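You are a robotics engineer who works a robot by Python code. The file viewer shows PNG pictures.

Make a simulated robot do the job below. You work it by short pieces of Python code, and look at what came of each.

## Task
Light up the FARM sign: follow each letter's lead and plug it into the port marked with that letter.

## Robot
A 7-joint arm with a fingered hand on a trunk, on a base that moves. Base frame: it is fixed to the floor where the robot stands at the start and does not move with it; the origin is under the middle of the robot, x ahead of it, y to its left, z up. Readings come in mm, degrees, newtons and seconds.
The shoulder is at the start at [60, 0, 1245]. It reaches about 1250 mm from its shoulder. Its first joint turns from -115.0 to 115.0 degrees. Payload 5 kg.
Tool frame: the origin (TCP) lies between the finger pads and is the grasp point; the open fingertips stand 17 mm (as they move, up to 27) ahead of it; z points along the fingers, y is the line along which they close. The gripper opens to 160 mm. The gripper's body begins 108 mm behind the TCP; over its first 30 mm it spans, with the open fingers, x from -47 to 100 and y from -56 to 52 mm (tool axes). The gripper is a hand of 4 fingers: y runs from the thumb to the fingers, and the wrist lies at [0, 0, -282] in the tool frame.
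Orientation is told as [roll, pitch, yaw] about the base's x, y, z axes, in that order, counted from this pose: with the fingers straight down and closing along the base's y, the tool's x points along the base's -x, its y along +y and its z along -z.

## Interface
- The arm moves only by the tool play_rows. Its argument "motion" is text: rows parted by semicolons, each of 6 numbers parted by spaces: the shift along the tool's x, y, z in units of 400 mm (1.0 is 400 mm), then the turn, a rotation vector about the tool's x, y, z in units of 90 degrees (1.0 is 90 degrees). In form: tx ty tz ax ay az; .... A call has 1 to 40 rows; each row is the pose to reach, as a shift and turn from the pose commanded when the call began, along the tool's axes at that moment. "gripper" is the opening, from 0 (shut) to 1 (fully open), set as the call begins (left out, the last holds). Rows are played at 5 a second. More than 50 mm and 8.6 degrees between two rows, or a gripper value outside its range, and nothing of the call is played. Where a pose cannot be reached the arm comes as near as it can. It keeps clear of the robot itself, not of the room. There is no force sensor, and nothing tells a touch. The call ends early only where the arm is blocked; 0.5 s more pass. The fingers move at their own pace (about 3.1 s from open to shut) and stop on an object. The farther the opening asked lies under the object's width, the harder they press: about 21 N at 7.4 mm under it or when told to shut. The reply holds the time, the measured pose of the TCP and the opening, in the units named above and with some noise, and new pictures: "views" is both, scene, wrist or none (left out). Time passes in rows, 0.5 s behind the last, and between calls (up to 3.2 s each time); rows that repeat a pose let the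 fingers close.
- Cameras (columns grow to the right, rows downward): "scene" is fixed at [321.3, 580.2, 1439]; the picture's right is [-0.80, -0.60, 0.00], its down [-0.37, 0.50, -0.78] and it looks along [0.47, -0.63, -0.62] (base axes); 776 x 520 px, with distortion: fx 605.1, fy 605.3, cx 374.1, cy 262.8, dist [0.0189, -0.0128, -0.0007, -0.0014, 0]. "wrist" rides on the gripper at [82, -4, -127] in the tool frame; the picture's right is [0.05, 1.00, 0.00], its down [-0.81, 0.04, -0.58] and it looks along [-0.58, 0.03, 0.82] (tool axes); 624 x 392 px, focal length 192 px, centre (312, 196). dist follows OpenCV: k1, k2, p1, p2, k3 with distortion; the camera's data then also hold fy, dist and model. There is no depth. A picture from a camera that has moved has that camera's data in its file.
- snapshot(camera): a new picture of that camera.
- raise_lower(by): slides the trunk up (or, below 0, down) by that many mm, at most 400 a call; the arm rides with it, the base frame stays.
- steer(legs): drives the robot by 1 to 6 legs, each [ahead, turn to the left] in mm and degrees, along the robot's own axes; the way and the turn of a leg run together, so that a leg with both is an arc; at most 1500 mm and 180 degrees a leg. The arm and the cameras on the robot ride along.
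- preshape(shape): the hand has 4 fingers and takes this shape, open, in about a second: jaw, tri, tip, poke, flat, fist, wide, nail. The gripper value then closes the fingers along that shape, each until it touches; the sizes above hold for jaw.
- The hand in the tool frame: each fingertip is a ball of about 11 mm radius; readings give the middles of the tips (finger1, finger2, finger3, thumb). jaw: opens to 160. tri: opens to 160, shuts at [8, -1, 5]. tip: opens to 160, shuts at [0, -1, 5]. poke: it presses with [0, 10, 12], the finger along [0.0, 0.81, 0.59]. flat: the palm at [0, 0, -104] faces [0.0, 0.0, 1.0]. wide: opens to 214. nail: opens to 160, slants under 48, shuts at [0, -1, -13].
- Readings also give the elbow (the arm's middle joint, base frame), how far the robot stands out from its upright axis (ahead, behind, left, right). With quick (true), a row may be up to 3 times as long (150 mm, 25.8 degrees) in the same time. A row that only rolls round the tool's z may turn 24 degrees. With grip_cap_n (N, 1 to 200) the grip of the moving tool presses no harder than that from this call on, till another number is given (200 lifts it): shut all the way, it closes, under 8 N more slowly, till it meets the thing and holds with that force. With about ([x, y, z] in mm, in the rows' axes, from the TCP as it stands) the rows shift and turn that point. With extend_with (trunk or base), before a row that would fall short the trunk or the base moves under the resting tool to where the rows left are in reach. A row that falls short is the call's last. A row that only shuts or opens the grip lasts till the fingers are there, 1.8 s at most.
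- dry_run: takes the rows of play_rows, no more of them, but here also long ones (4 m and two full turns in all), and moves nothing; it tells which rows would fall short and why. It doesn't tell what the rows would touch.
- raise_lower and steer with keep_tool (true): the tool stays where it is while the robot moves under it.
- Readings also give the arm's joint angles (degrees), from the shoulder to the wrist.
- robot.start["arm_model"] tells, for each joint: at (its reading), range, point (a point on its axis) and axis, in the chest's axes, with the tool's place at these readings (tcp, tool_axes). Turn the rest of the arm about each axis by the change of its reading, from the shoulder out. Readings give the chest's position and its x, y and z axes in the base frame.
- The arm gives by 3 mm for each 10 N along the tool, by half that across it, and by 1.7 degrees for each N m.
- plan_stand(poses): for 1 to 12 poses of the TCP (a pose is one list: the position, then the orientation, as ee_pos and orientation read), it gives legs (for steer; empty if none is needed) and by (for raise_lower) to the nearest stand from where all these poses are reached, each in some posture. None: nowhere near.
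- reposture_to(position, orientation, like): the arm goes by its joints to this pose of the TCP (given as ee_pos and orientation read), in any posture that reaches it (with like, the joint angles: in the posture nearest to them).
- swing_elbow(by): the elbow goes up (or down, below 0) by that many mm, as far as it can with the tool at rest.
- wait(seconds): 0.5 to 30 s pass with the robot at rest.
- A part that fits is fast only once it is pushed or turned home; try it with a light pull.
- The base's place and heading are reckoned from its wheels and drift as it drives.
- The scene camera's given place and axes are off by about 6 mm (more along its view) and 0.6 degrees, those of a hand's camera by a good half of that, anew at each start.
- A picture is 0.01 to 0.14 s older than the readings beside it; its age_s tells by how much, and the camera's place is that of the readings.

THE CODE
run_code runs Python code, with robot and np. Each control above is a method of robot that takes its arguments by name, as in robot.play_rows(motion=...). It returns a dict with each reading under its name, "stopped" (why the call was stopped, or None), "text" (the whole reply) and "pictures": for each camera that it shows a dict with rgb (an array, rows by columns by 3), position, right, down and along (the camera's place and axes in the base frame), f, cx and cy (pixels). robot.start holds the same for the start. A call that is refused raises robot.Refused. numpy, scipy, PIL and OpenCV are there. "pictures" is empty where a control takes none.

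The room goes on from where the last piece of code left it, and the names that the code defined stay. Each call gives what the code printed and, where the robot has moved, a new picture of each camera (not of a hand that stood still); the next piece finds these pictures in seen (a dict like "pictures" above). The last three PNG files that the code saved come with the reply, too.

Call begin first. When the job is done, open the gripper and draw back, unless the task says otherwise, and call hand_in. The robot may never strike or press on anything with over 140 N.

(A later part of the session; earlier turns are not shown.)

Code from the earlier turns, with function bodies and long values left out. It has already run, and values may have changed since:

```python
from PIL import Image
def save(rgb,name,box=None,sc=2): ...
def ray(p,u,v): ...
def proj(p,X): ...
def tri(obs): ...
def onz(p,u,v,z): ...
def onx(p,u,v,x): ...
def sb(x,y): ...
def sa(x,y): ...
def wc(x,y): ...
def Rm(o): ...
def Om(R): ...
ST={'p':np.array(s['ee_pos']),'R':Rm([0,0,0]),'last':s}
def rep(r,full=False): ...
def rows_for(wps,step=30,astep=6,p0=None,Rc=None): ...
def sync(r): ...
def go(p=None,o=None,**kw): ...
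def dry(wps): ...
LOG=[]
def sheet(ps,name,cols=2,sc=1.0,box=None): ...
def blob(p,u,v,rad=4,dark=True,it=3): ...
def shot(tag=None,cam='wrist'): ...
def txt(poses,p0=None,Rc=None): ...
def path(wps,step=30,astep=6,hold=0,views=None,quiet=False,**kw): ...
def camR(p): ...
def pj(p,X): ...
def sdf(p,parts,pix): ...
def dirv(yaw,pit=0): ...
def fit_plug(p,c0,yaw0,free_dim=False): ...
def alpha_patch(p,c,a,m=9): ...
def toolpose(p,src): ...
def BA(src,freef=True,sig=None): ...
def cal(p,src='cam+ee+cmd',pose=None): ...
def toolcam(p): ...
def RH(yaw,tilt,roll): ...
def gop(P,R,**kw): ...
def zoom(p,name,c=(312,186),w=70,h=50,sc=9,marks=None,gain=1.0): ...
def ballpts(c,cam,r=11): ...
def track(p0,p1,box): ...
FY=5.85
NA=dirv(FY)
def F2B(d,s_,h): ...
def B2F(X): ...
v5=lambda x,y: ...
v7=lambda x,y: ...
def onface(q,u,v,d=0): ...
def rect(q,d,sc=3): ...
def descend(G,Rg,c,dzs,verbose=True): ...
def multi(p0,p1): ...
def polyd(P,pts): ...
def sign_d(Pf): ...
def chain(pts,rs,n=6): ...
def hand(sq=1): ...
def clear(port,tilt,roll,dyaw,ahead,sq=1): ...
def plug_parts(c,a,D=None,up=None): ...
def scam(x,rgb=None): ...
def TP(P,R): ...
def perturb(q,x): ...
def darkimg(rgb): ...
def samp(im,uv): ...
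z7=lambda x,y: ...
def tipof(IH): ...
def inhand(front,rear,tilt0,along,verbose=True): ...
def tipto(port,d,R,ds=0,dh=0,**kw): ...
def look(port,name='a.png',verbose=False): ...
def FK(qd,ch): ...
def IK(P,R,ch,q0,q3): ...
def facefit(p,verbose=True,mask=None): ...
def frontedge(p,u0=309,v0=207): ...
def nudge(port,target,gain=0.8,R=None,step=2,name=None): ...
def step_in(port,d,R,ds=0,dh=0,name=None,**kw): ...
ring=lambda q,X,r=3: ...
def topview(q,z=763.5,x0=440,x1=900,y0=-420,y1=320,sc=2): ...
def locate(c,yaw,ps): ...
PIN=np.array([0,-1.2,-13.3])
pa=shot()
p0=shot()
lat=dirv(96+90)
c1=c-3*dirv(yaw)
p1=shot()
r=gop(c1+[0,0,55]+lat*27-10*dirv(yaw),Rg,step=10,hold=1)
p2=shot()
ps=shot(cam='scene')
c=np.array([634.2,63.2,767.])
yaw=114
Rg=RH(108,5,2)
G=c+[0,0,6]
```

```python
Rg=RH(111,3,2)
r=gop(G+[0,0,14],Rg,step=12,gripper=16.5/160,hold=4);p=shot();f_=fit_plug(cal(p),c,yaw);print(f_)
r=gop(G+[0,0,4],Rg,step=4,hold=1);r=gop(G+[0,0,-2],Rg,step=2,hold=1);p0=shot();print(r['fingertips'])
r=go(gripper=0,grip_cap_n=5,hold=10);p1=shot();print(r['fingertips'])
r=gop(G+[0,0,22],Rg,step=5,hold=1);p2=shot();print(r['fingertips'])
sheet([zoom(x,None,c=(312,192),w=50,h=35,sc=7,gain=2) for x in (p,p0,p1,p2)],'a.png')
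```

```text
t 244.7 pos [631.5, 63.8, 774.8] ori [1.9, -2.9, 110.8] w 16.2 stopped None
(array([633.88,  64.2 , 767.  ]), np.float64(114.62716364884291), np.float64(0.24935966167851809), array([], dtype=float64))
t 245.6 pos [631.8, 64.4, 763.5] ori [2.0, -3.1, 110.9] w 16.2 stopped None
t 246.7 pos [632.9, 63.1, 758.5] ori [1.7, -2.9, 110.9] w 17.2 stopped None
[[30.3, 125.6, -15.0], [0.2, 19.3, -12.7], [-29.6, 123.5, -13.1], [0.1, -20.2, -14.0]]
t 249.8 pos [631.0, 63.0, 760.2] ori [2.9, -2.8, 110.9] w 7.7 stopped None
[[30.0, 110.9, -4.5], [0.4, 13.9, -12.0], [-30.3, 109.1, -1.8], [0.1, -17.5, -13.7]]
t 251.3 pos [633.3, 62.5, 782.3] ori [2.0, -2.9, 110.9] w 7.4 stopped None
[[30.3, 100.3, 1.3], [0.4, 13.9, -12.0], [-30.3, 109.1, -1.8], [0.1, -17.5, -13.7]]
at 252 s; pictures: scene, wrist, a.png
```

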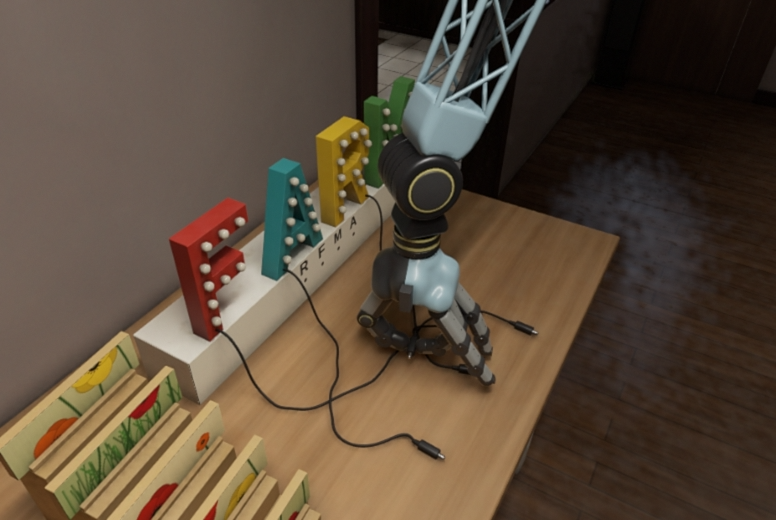

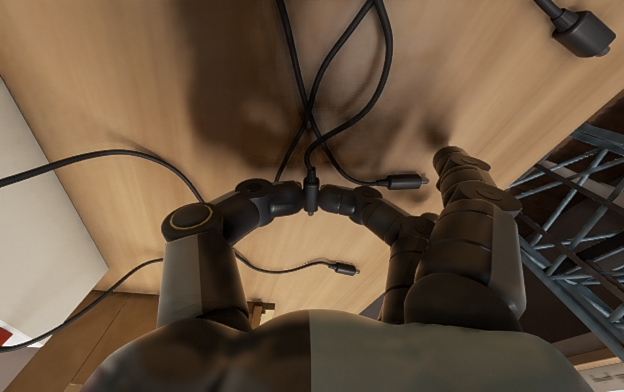

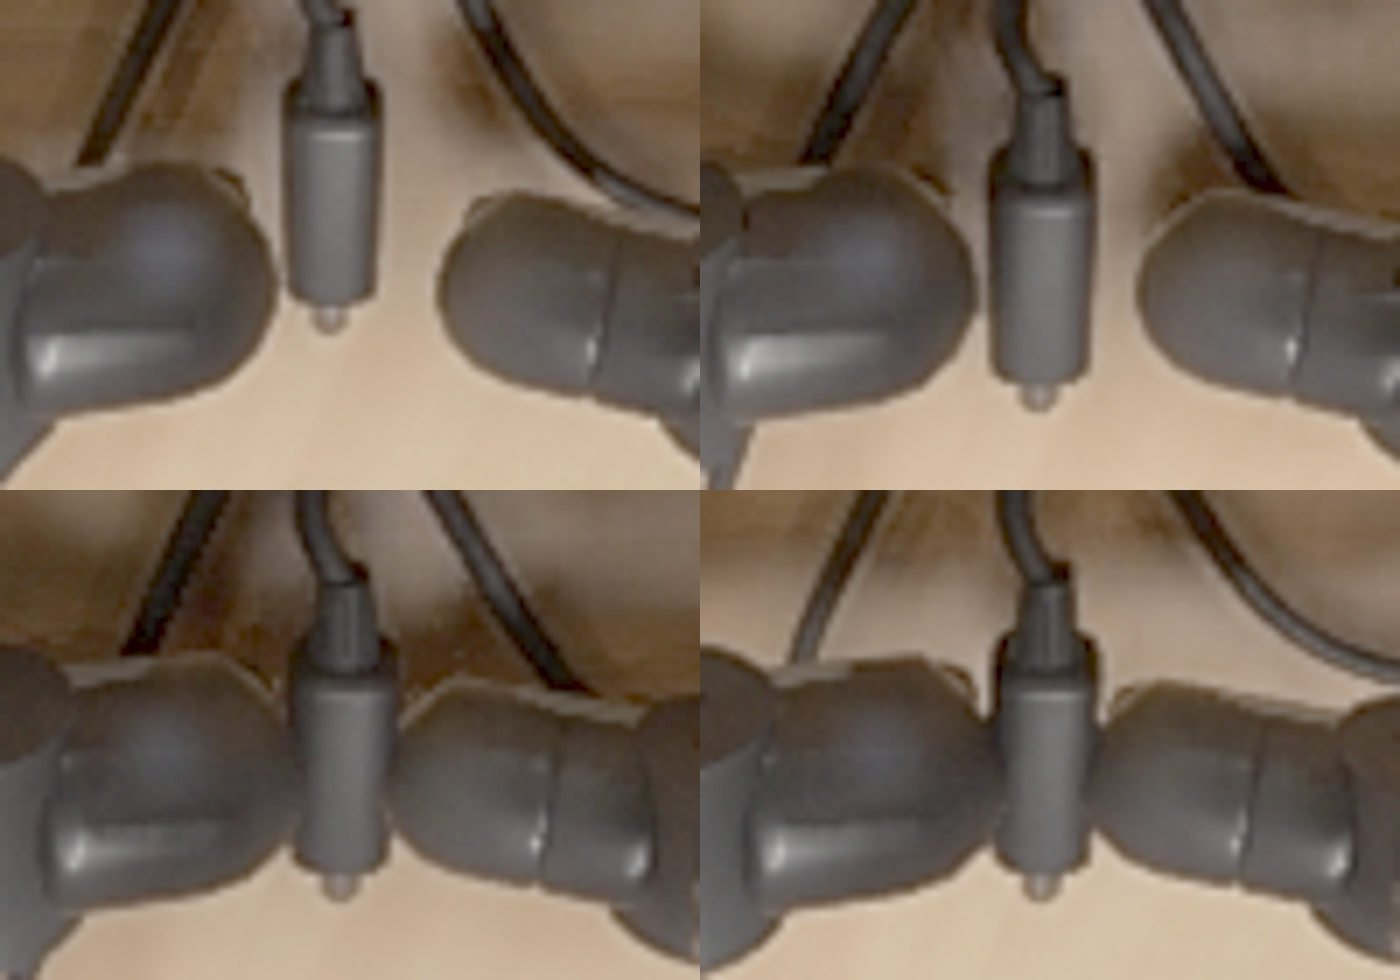

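```python
print('p0');inhand(z7(340,383),z7(345,205),3,0)
print('p2');inhand(z7(342,378),z7(345,200),3,0)
r=path([TP([670,50,800],RH(75,3,5)),TP([720,20,800],RH(30,3,5))],step=12,astep=5,hold=1);p3=shot();print(r['fingertips'],r['joint angles'])
r=robot.wait(seconds=4);ST['last']=r;rep(r);p4=shot()
sheet([zoom(x,None,c=(312,192),w=50,h=35,sc=7,gain=2) for x in (p3,p4)],'a.png')
```

```text
p0
in hand: lateral -0.0, up -4.1, yaw 1.6, pitch -3.3
p2
in hand: lateral 0.1, up -4.9, yaw 2.1, pitch -3.3
t 255.5 pos [720.2, 24.1, 786.3] ori [5.0, -2.7, 29.7] w 7.4 stopped None
[[30.3, 100.3, 1.3], [0.4, 13.9, -12.0], [-30.3, 109.1, -1.8], [0.1, -17.5, -13.7]] [12.6, 64.9, 16.0, 97.1, -24.6, 21.3, -102.3]
t 259.5 pos [720.1, 23.6, 786.2] ori [5.0, -2.8, 29.8] w 7.4 stopped None
at 260 s; pictures: scene, wrist, a.png
```

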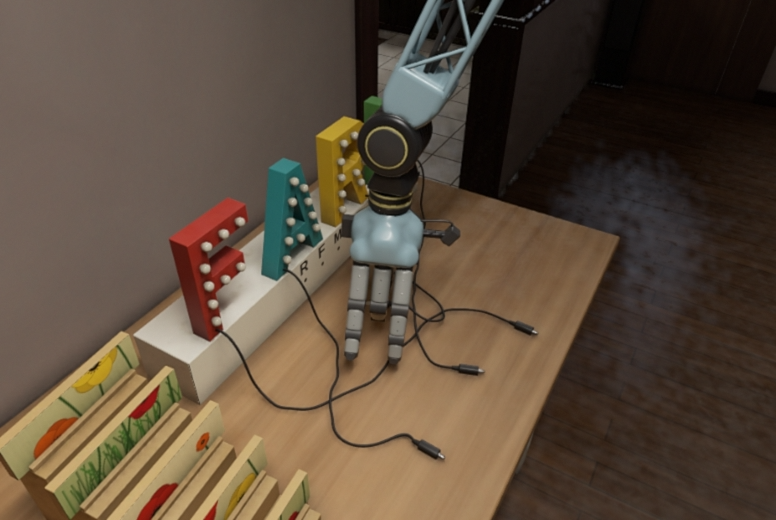

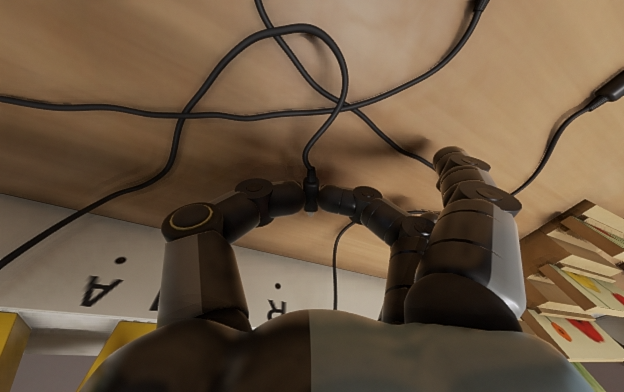

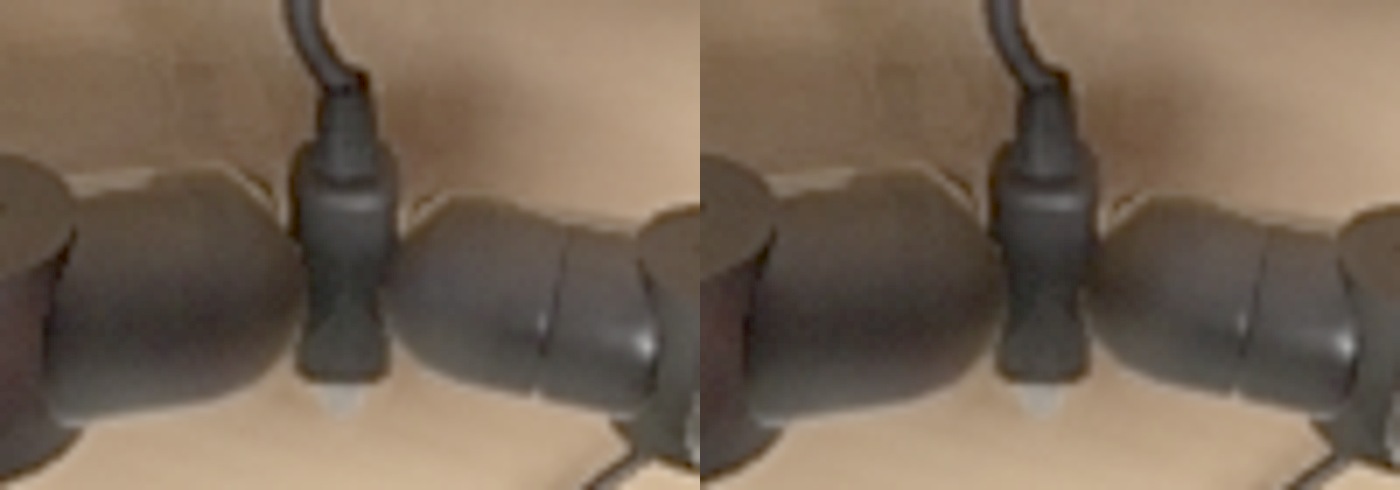

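```python
Rg=RH(16,3,6)
r=gop([748,15,790],Rg,step=10,astep=5);r=gop([748,15,774.5],Rg,step=3,hold=1)
r=go(gripper=28/160,hold=6);p1=shot()
r=gop([745,15,800],RH(16,12,4),step=8,hold=1);p2=shot();ps=shot(cam='scene')
c,yaw=locate(np.array([748,15,767.]),17,[p1,p2])
Image.fromarray(topview(cal(p2),x0=600,x1=860,y0=-100,y1=200,sc=4)).save('b.png')
q=cal(p2);zoom(p2,'a.png',c=(312,192),marks=[pj(q,P) for P in plug_parts(c,dirv(yaw))],gain=1.8)
```

```text
t 260.8 pos [748.6, 18.9, 776.3] ori [6.2, -2.7, 15.9] w 7.4 stopped None
t 262.3 pos [747.4, 18.0, 761.0] ori [6.2, -2.8, 16.0] w 7.4 stopped None
t 265.1 pos [747.3, 18.0, 761.1] ori [6.1, -2.8, 16.0] w 28.1 stopped None
t 266.4 pos [747.7, 18.3, 786.2] ori [4.3, -11.9, 15.0] w 28.1 stopped None
    [747.62  15.68 767.  ] 29.6 0.204
    [747.3   15.67 767.  ] 28.8 0.212
at 266 s; pictures: scene, wrist, b.png, a.png
```

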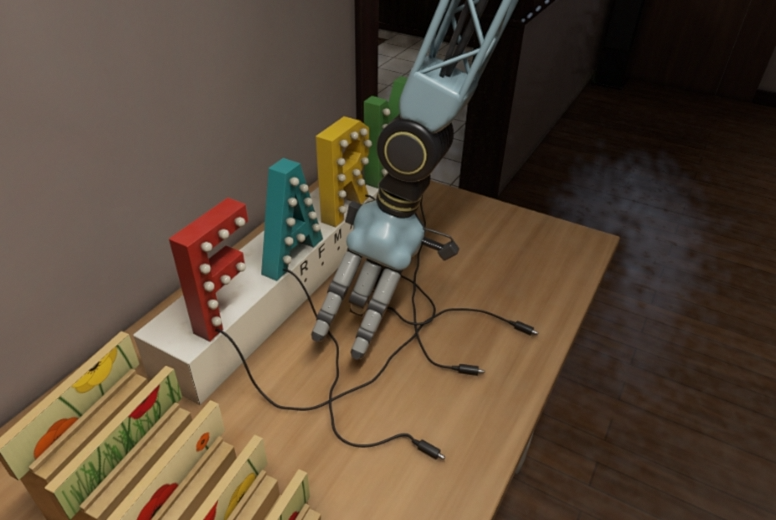

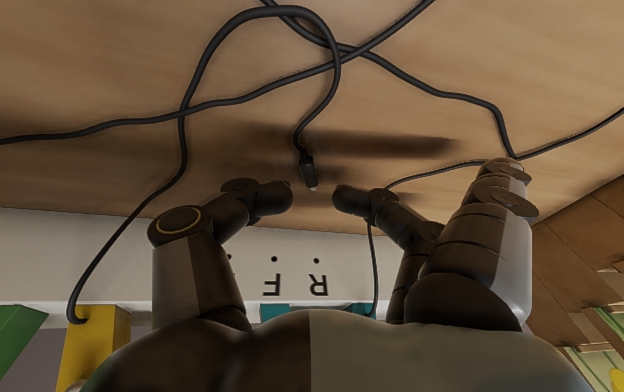

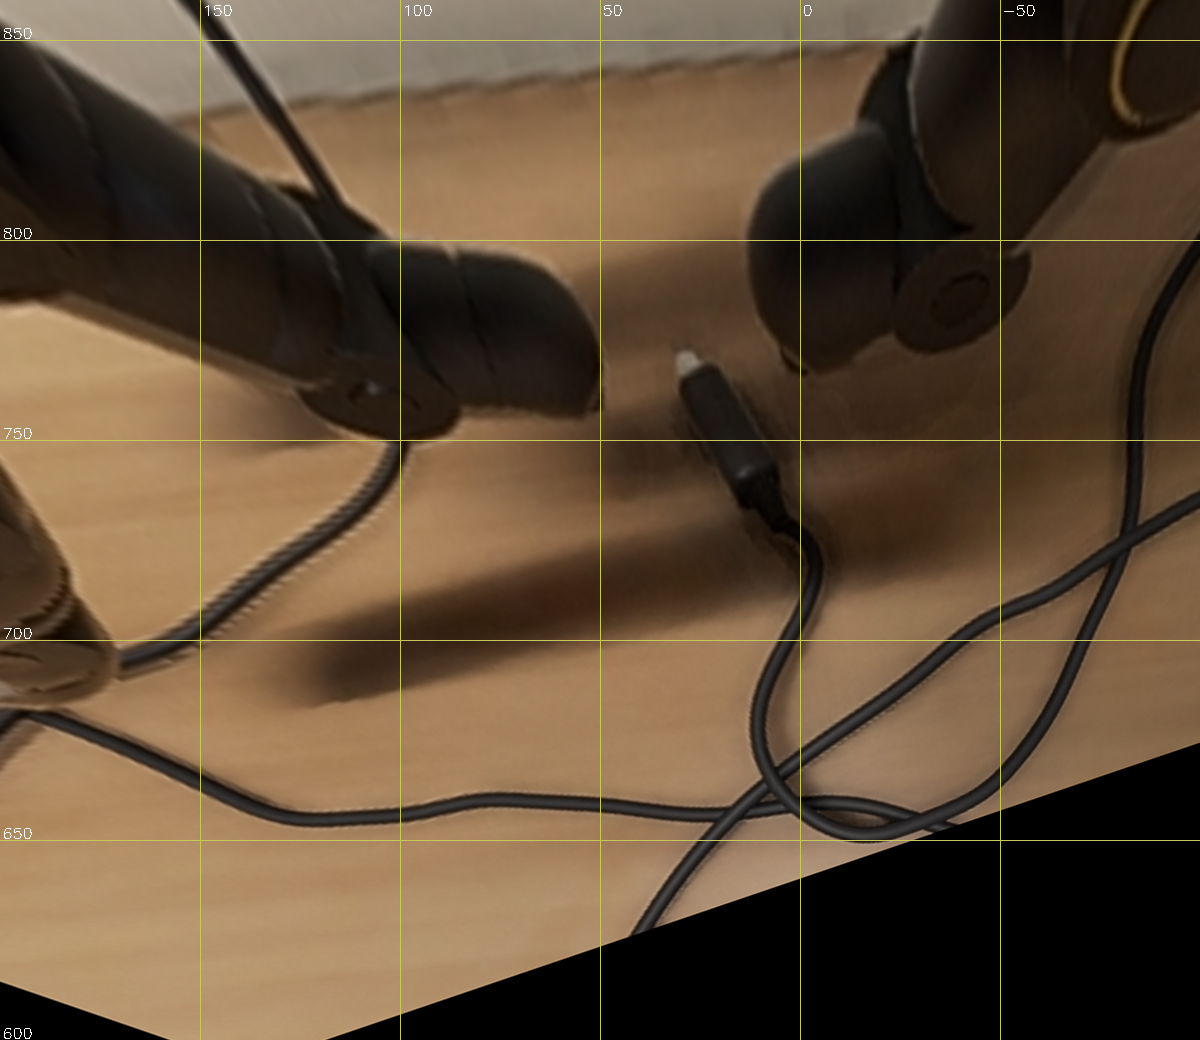

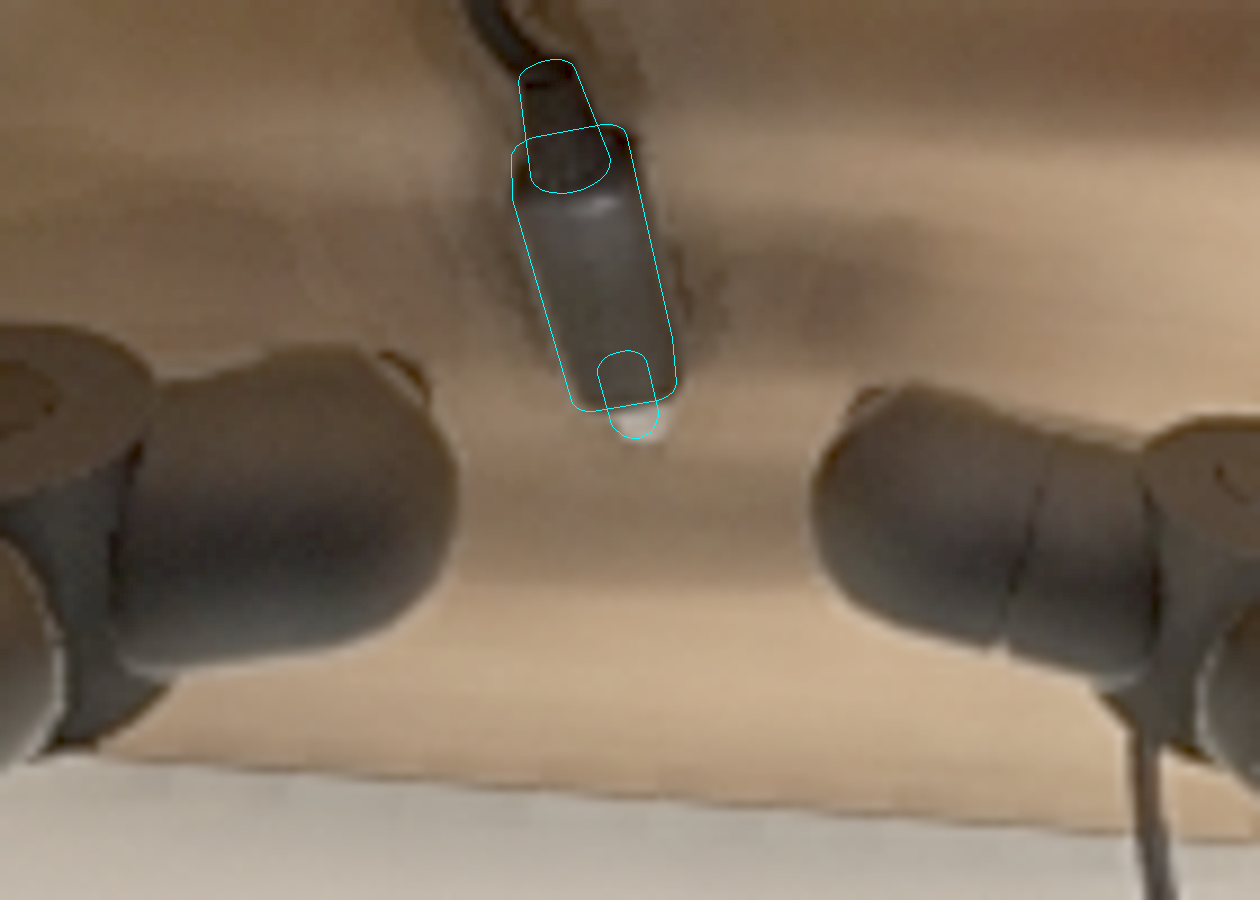

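```python
c=np.array([747.4,15.8,767.]);yaw=29.5
Rg=RH(yaw+4,22,-2.5);G=c-7.5*dirv(yaw)+[0,0,6];lat=dirv(yaw+94)
r=gop(G+[0,0,18]+lat*6,Rg,step=8,astep=5,hold=1);p=shot();print(fit_plug(cal(p),c,yaw))
r=gop(G+[0,0,6]+lat*2,Rg,step=3,hold=1);pa=shot();print(r['fingertips'])
r=gop(G+[0,0,-2],Rg,step=2,hold=1);p0=shot();print(r['fingertips'])
print(cal(p0,'cam+ee')['t']+cal(p0,'cam+ee')['R']@PIN-G)
sheet([zoom(x,None,c=(312,192),w=50,h=35,sc=7,gain=2) for x in (p,pa,p0)],'a.png')
```

```text
t 268.0 pos [741.9, 20.7, 778.1] ori [-2.5, -22.1, 34.5] w 28.1 stopped None
(array([746.99,  15.49, 767.  ]), np.float64(29.850428902224696), np.float64(0.15625811950509608), array([], dtype=float64))
t 269.5 pos [744.9, 16.6, 766.8] ori [-2.1, -21.8, 34.1] w 28.5 stopped None
[[30.0, 128.1, -16.7], [-0.3, 25.4, -11.7], [-30.0, 123.6, -14.7], [0.1, -27.0, -13.8]]
t 271.2 pos [744.2, 14.8, 764.2] ori [-0.7, -21.7, 33.3] w 28.5 stopped None
[[30.6, 127.6, -18.7], [-0.3, 25.4, -11.7], [-30.0, 123.6, -14.7], [0.1, -27.0, -13.8]]
[-0.06 -0.55  2.99]
at 271 s; pictures: scene, wrist, a.png
```

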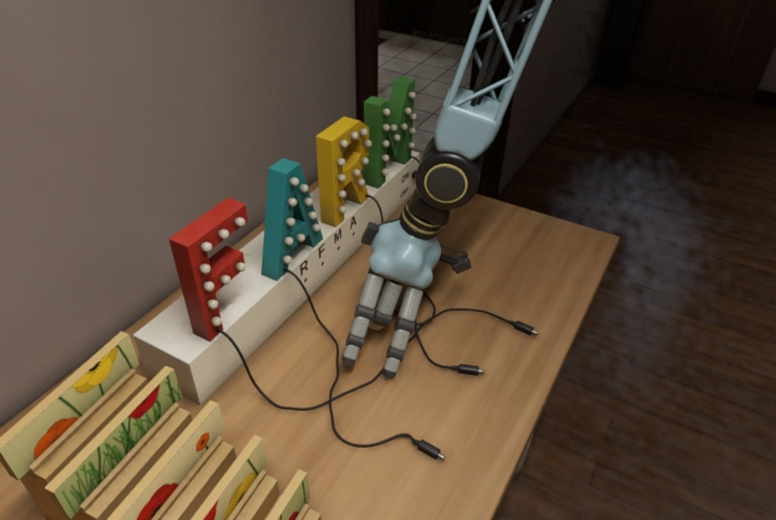

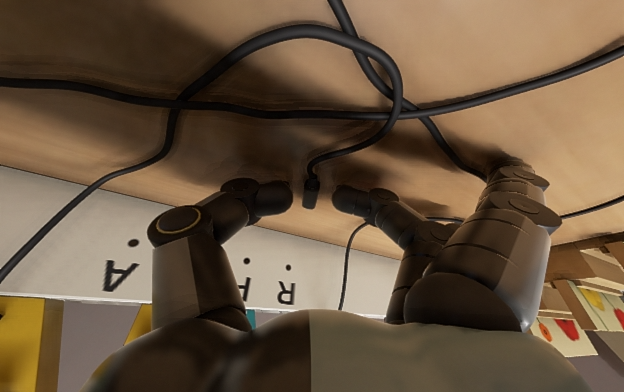

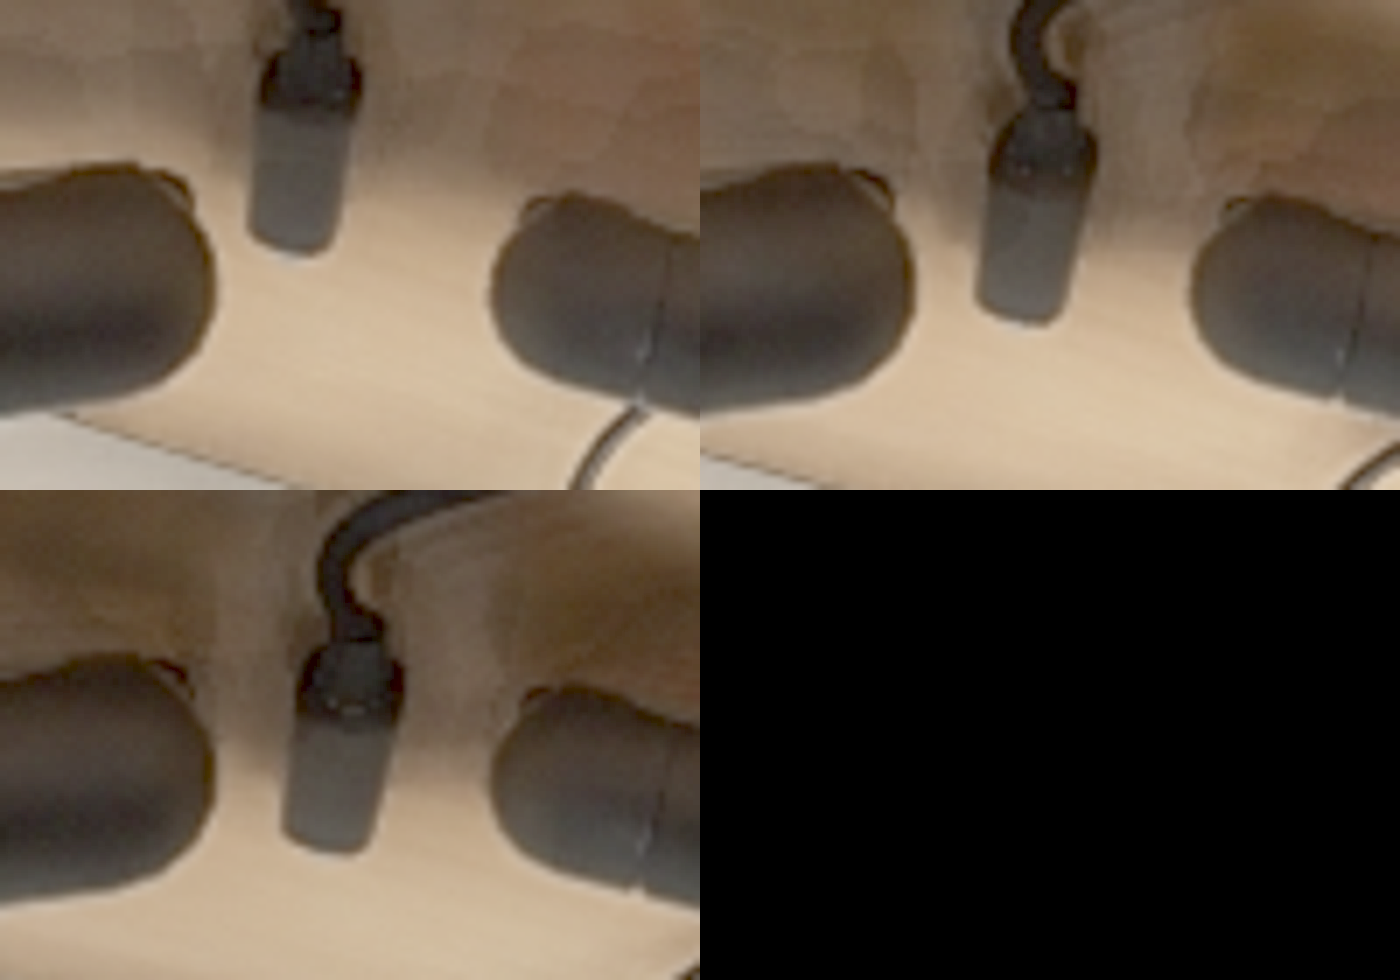

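```python
Rg=RH(yaw+4,20,-0.5)
r=gop(G+[0,0,-3],Rg,step=1,astep=1,hold=1);p0=shot();print(r['fingertips'])
q=cal(p0,'cam+ee');print(q['t']+q['R']@PIN-G)
r=go(gripper=0,grip_cap_n=5,hold=10);p1=shot();print(r['fingertips'])
r=gop(G+[0,0,6],RH(yaw+4,20,4),step=2,astep=1.5,quiet=True)
r=gop(G+[0,0,25],RH(yaw+4,20,6),step=5,hold=1);p2=shot();print(r['fingertips'])
r=robot.wait(seconds=4);ST['last']=r;rep(r);p3=shot()
sheet([zoom(x,None,c=(312,192),w=50,h=35,sc=7,gain=2) for x in (p0,p1,p2,p3)],'a.png')
```

```text
t 272.2 pos [744.0, 16.1, 760.6] ori [1.4, -19.5, 33.0] w 28.7 stopped None
[[30.0, 125.4, -15.0], [-0.3, 25.4, -11.7], [-30.0, 123.6, -14.7], [0.1, -27.0, -13.8]]
[-0.35  0.3  -0.01]
t 274.8 pos [744.2, 17.0, 761.6] ori [1.7, -19.7, 32.9] w 5.0 stopped None
[[30.1, 122.2, -13.3], [-0.1, 12.4, -10.9], [-30.0, 100.8, 2.1], [1.1, -18.1, -13.6]]
t 277.6 pos [742.8, 15.6, 785.2] ori [6.3, -19.8, 31.2] w 5.0 stopped None
[[29.8, 112.1, -4.6], [-0.1, 12.4, -10.9], [-29.8, 108.8, -2.7], [1.1, -18.1, -13.6]]
t 281.6 pos [742.7, 15.8, 785.4] ori [6.5, -19.8, 31.3] w 5.0 stopped None
at 282 s; pictures: scene, wrist, a.png
```

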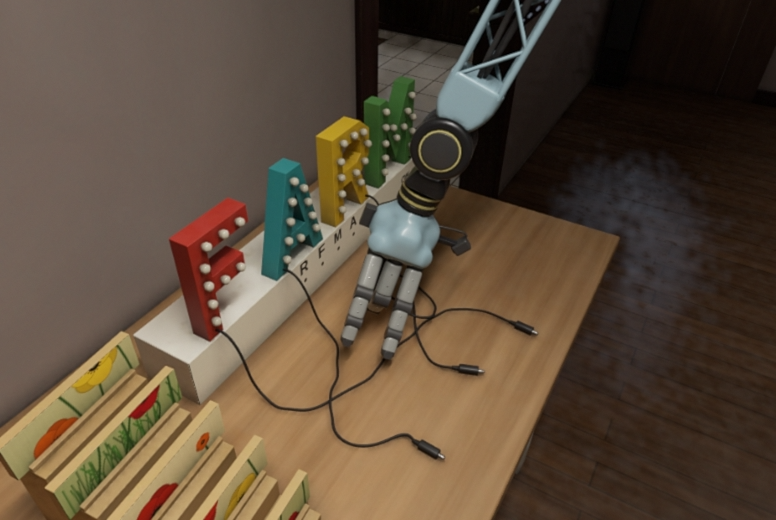

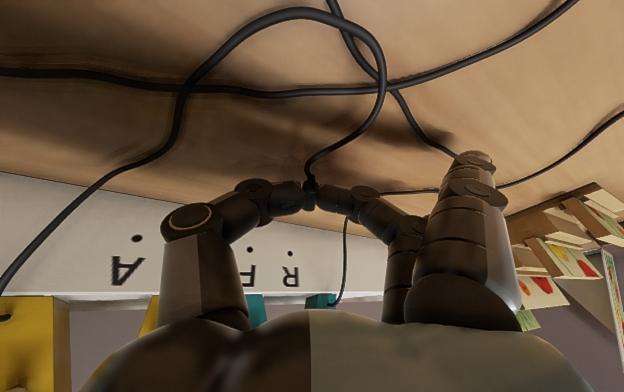

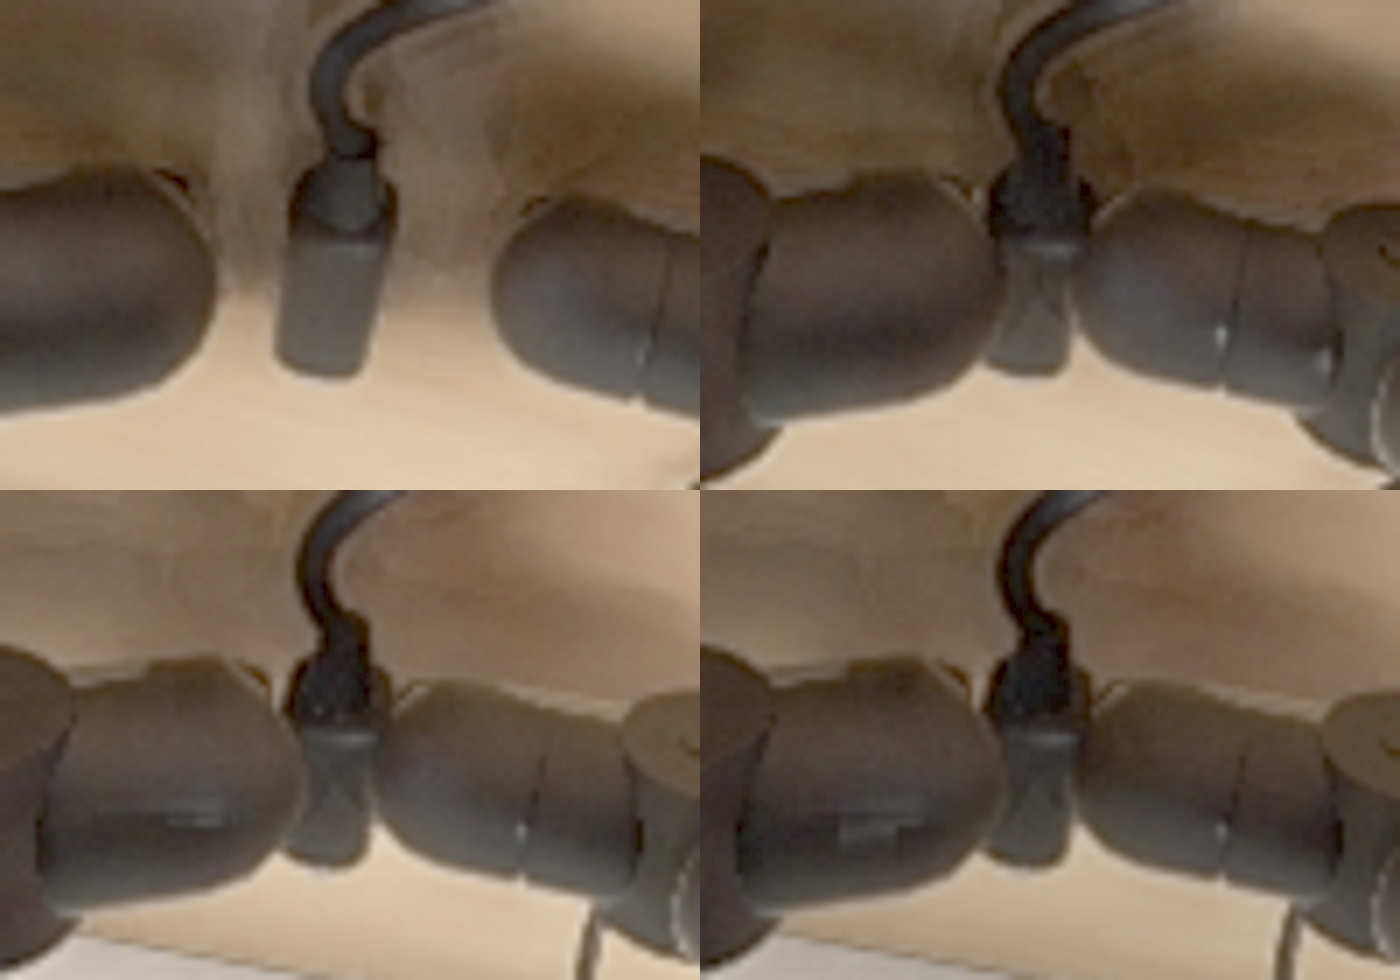

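```python
IH=inhand(z7(327,378),z7(343,248),20,9.5)
OFF=np.zeros(3);Ri=RH(FY+5,22,28)
r=tipto('R',-60,RH(FY+10,21,18),step=12,astep=4)
r=tipto('R',-28,Ri,step=8,astep=3,hold=1);r=robot.wait(seconds=.5);ST['last']=r;print(r['joint angles'],r['fingertips'])
p=look('R',verbose=True);print(frontedge(p,308.5,210))
zoom(p,'b.png',c=(311,198),w=30,h=30,sc=16,gain=2.2)
```

```text
in hand: lateral -0.6, up -7.7, yaw -1.6, pitch 2.5
t 283.3 pos [756.5, 45.2, 795.9] ori [19.2, -19.9, 9.3] w 5.0 stopped None
t 285.3 pos [788.7, 50.0, 797.1] ori [30.0, -19.2, -0.1] w 5.0 stopped None
[38.2, 78.0, 40.7, 95.7, -27.1, 10.0, -96.8] [[29.8, 112.1, -4.6], [-0.1, 12.4, -10.9], [-30.5, 109.4, -4.3], [1.1, -18.1, -13.6]]
facefit [ 0.14 -1.3  -0.58  0.    0.05  0.02] n 3932 rms 0.039
tip d,s,h [-27.89  -1.28  -1.14] axis yaw 1.4 pitch 3.1 true-cmd [ 0.23 -1.24 -1.06] w 5.0
(np.float64(210.17832522696514), np.float64(31.691124602703496), np.float64(145.42726449290933))
at 286 s; pictures: scene, wrist, a.png, b.png
```

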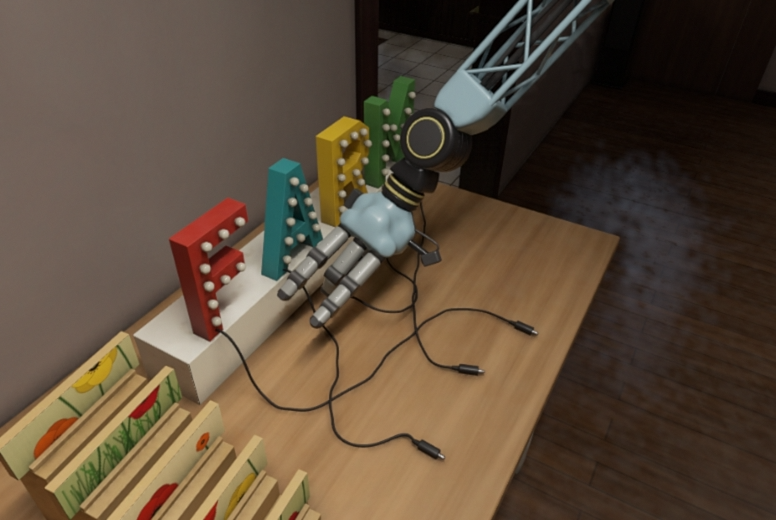

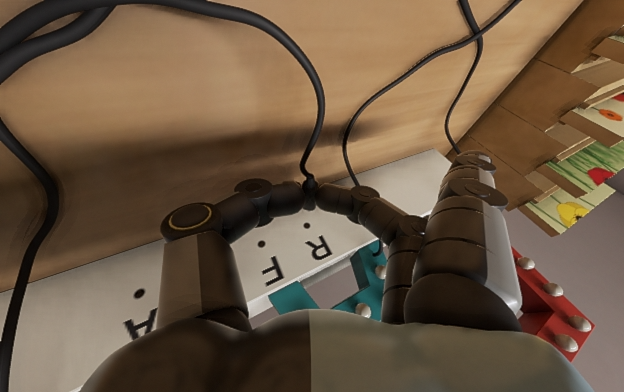

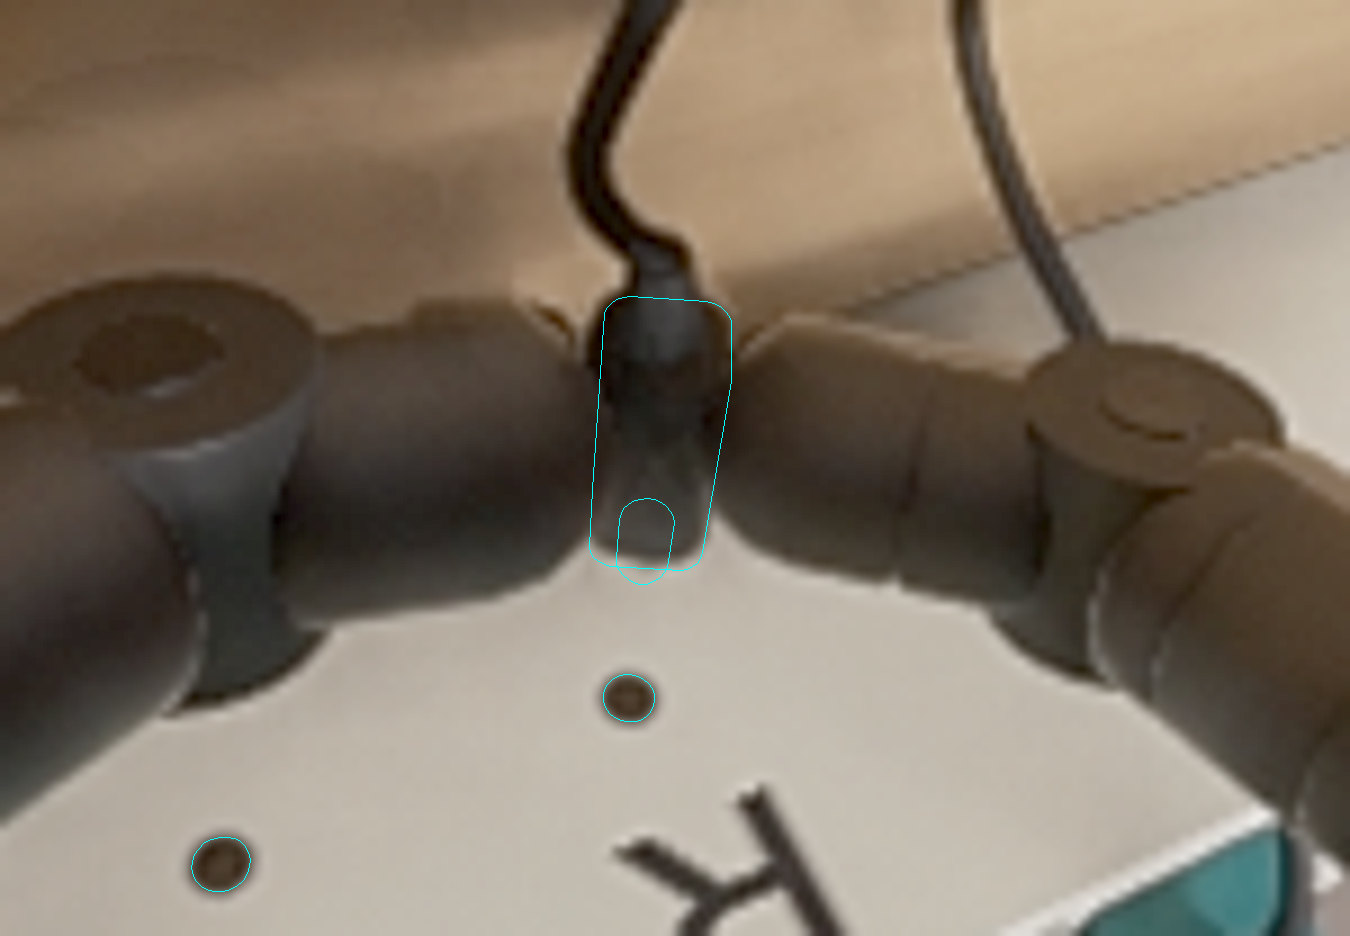

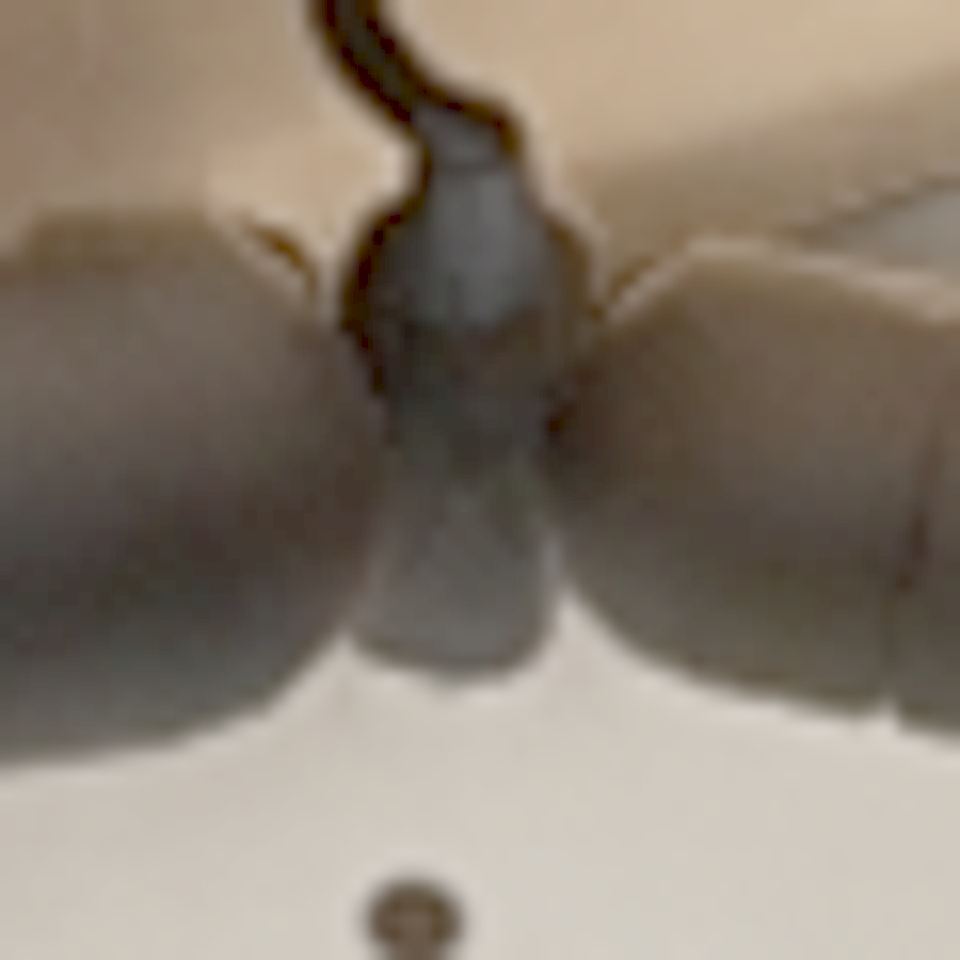

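```python
IH=inhand(np.array([308.7,210.0]),z7(343,246),20,9.5)
def meas():
    p=shot();q=facefit(p,False);return B2F(q['t']+q['R']@tipof(IH))-B2F(p['cp']+p['cR']@tipof(IH))
print('same pose')
for i in range(4):
    r=go(hold=1,quiet=True);print(r['clock'],meas())
print('0.3 mm steps')
for i in range(5):
    r=go(ST['p']+NA*.3,hold=1,quiet=True);print(r['clock'],meas())
print('1.5 mm in 6 rows')
for i in range(4):
    r=go(ST['p']+NA*1.5,step=.25,hold=1,quiet=True);print(r['clock'],meas())
print('1.5 mm in 1 row')
for i in range(4):
    r=go(ST['p']+NA*1.5,step=2,hold=0,quiet=True);print(r['clock'],meas())
print(frontedge(LOG[-1],308.5,210),r['grip_width'])
```

```text
in hand: lateral -0.4, up -8.1, yaw -0.7, pitch 2.0
same pose
286.5 [ 0.17 -1.25 -1.23]
287.0 [ 0.18 -1.26 -1.23]
287.5 [ 0.14 -1.26 -1.19]
288.0 [ 0.14 -1.24 -1.21]
0.3 mm steps
288.5 [-0.56 -0.42 -0.5 ]
289.3 [-0.79 -0.46 -0.38]
289.8 [-0.38 -1.49 -0.53]
290.5 [-0.74 -1.4  -0.59]
291.0 [-0.02 -0.95 -0.83]
1.5 mm in 6 rows
292.7 [ 0.27 -1.36 -0.15]
294.2 [ 0.09 -0.92 -0.54]
297.4 [-0.22 -1.95 -0.21]
300.3 [-0.2  -1.02 -1.85]
1.5 mm in 1 row
301.0 [ 0.34 -0.15 -0.93]
301.7 [-0.63 -0.03 -0.36]
302.3 [-0.42 -0.82 -0.64]
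302.8 [ 0.78 -0.48 -1.12]
(np.float64(206.01153918579297), np.float64(75.71062663482799), np.float64(39.30758836054189)) 3.8
at 303 s; pictures: scene, wrist
```

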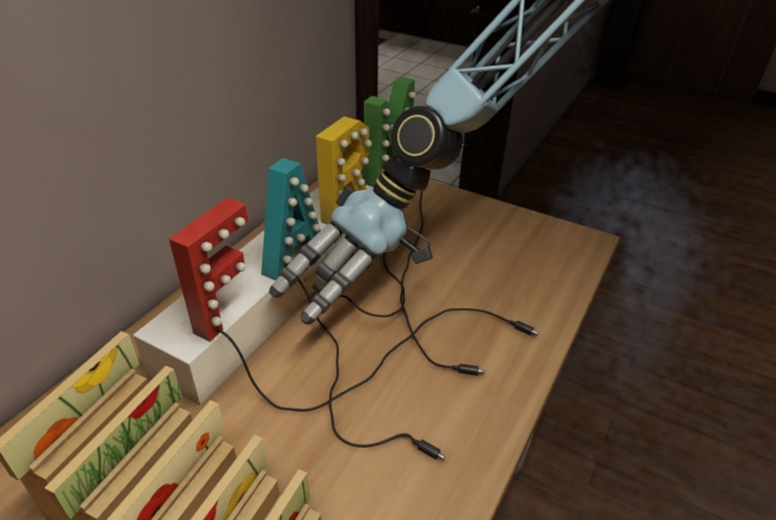

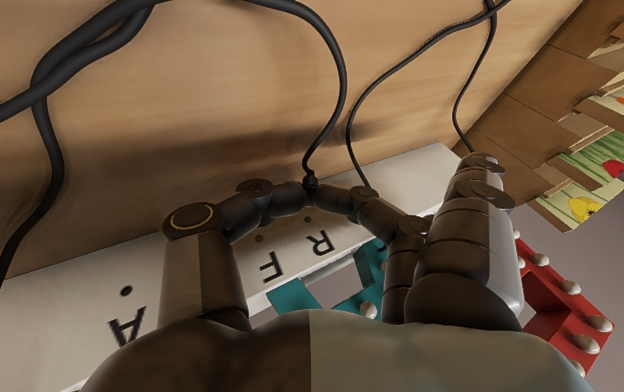

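```python
L_=[l for l in LOG if l['cam']=='wrist'][-18:]
sheet([zoom(x,None,c=(311,196),w=17,h=24,sc=9,gain=2.2) for x in L_[::2]+[L_[-1]]],'a.png',cols=5)
r=robot.wait(seconds=0.5);ST['last']=r;rep(r)
```

```text
t 303.3 pos [802.3, 51.9, 797.6] ori [30.0, -19.1, 0.0] w 3.8 stopped None
at 303 s; pictures: scene, wrist, a.png
```

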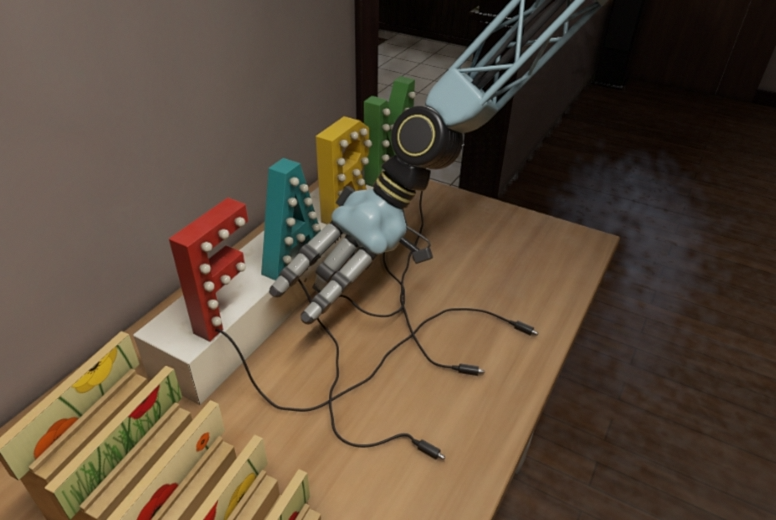

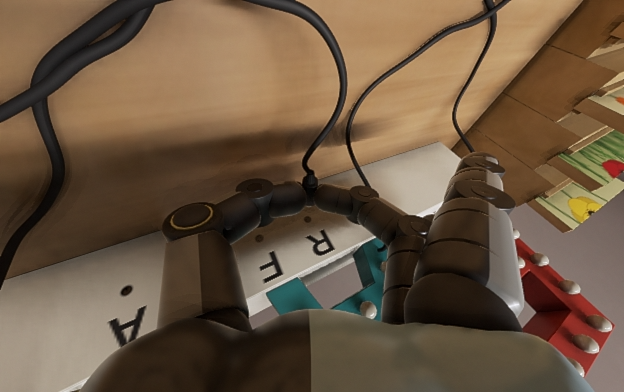

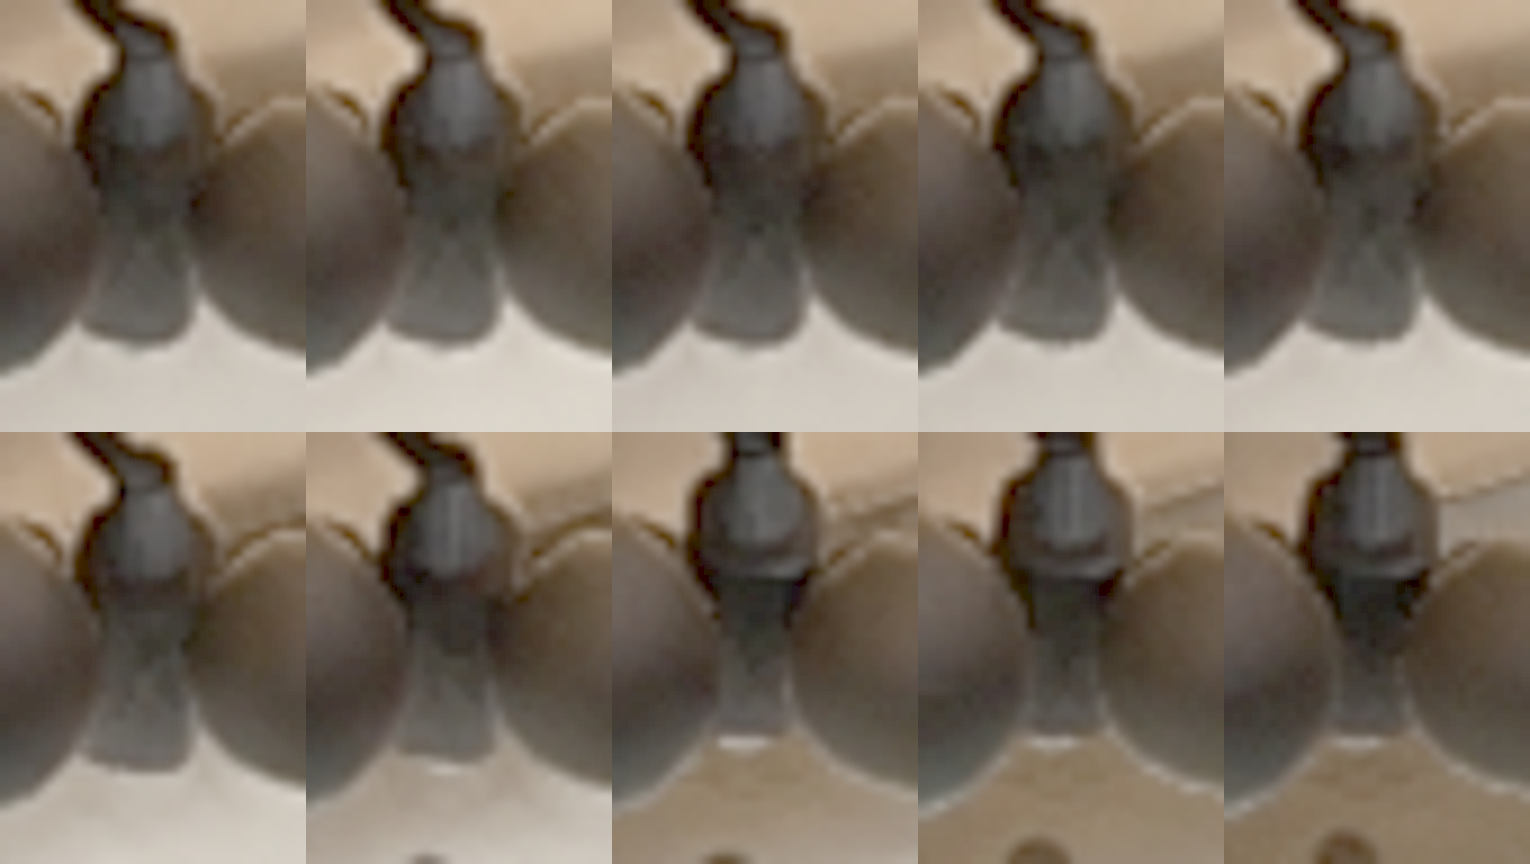

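```python
r=tipto('R',-45,Ri,step=8,quiet=True)
Rg=RH(16,20,10)
r=path([TP([765,25,800],RH(14,20,14)),TP([750,15,788],Rg)],step=10,astep=4);r=gop([750,15,777.5],Rg,step=3,hold=1)
r=go(gripper=26/160,hold=6);p1=shot()
r=gop([745,15,802],RH(22,8,4),step=8,hold=1);r=robot.wait(seconds=1);ST['last']=r;p2=shot()
c,yaw=locate(np.array([752,16,767.]),24,[p2])
q=cal(p2);zoom(p2,'a.png',c=(312,192),marks=[pj(q,P) for P in plug_parts(c,dirv(yaw))],gain=1.8)
```

```text
t 306.5 pos [754.6, 20.9, 776.3] ori [10.6, -19.7, 12.3] w 3.8 stopped None
t 307.6 pos [754.3, 21.4, 765.9] ori [10.5, -19.6, 12.3] w 4.0 stopped None
t 310.5 pos [752.2, 20.3, 764.8] ori [10.5, -19.6, 12.3] w 25.7 stopped None
t 311.8 pos [746.7, 17.9, 788.8] ori [4.1, -8.1, 21.1] w 25.2 stopped None
    [755.21  17.76 767.  ] 17.4 0.184
at 313 s; pictures: scene, wrist, a.png
```

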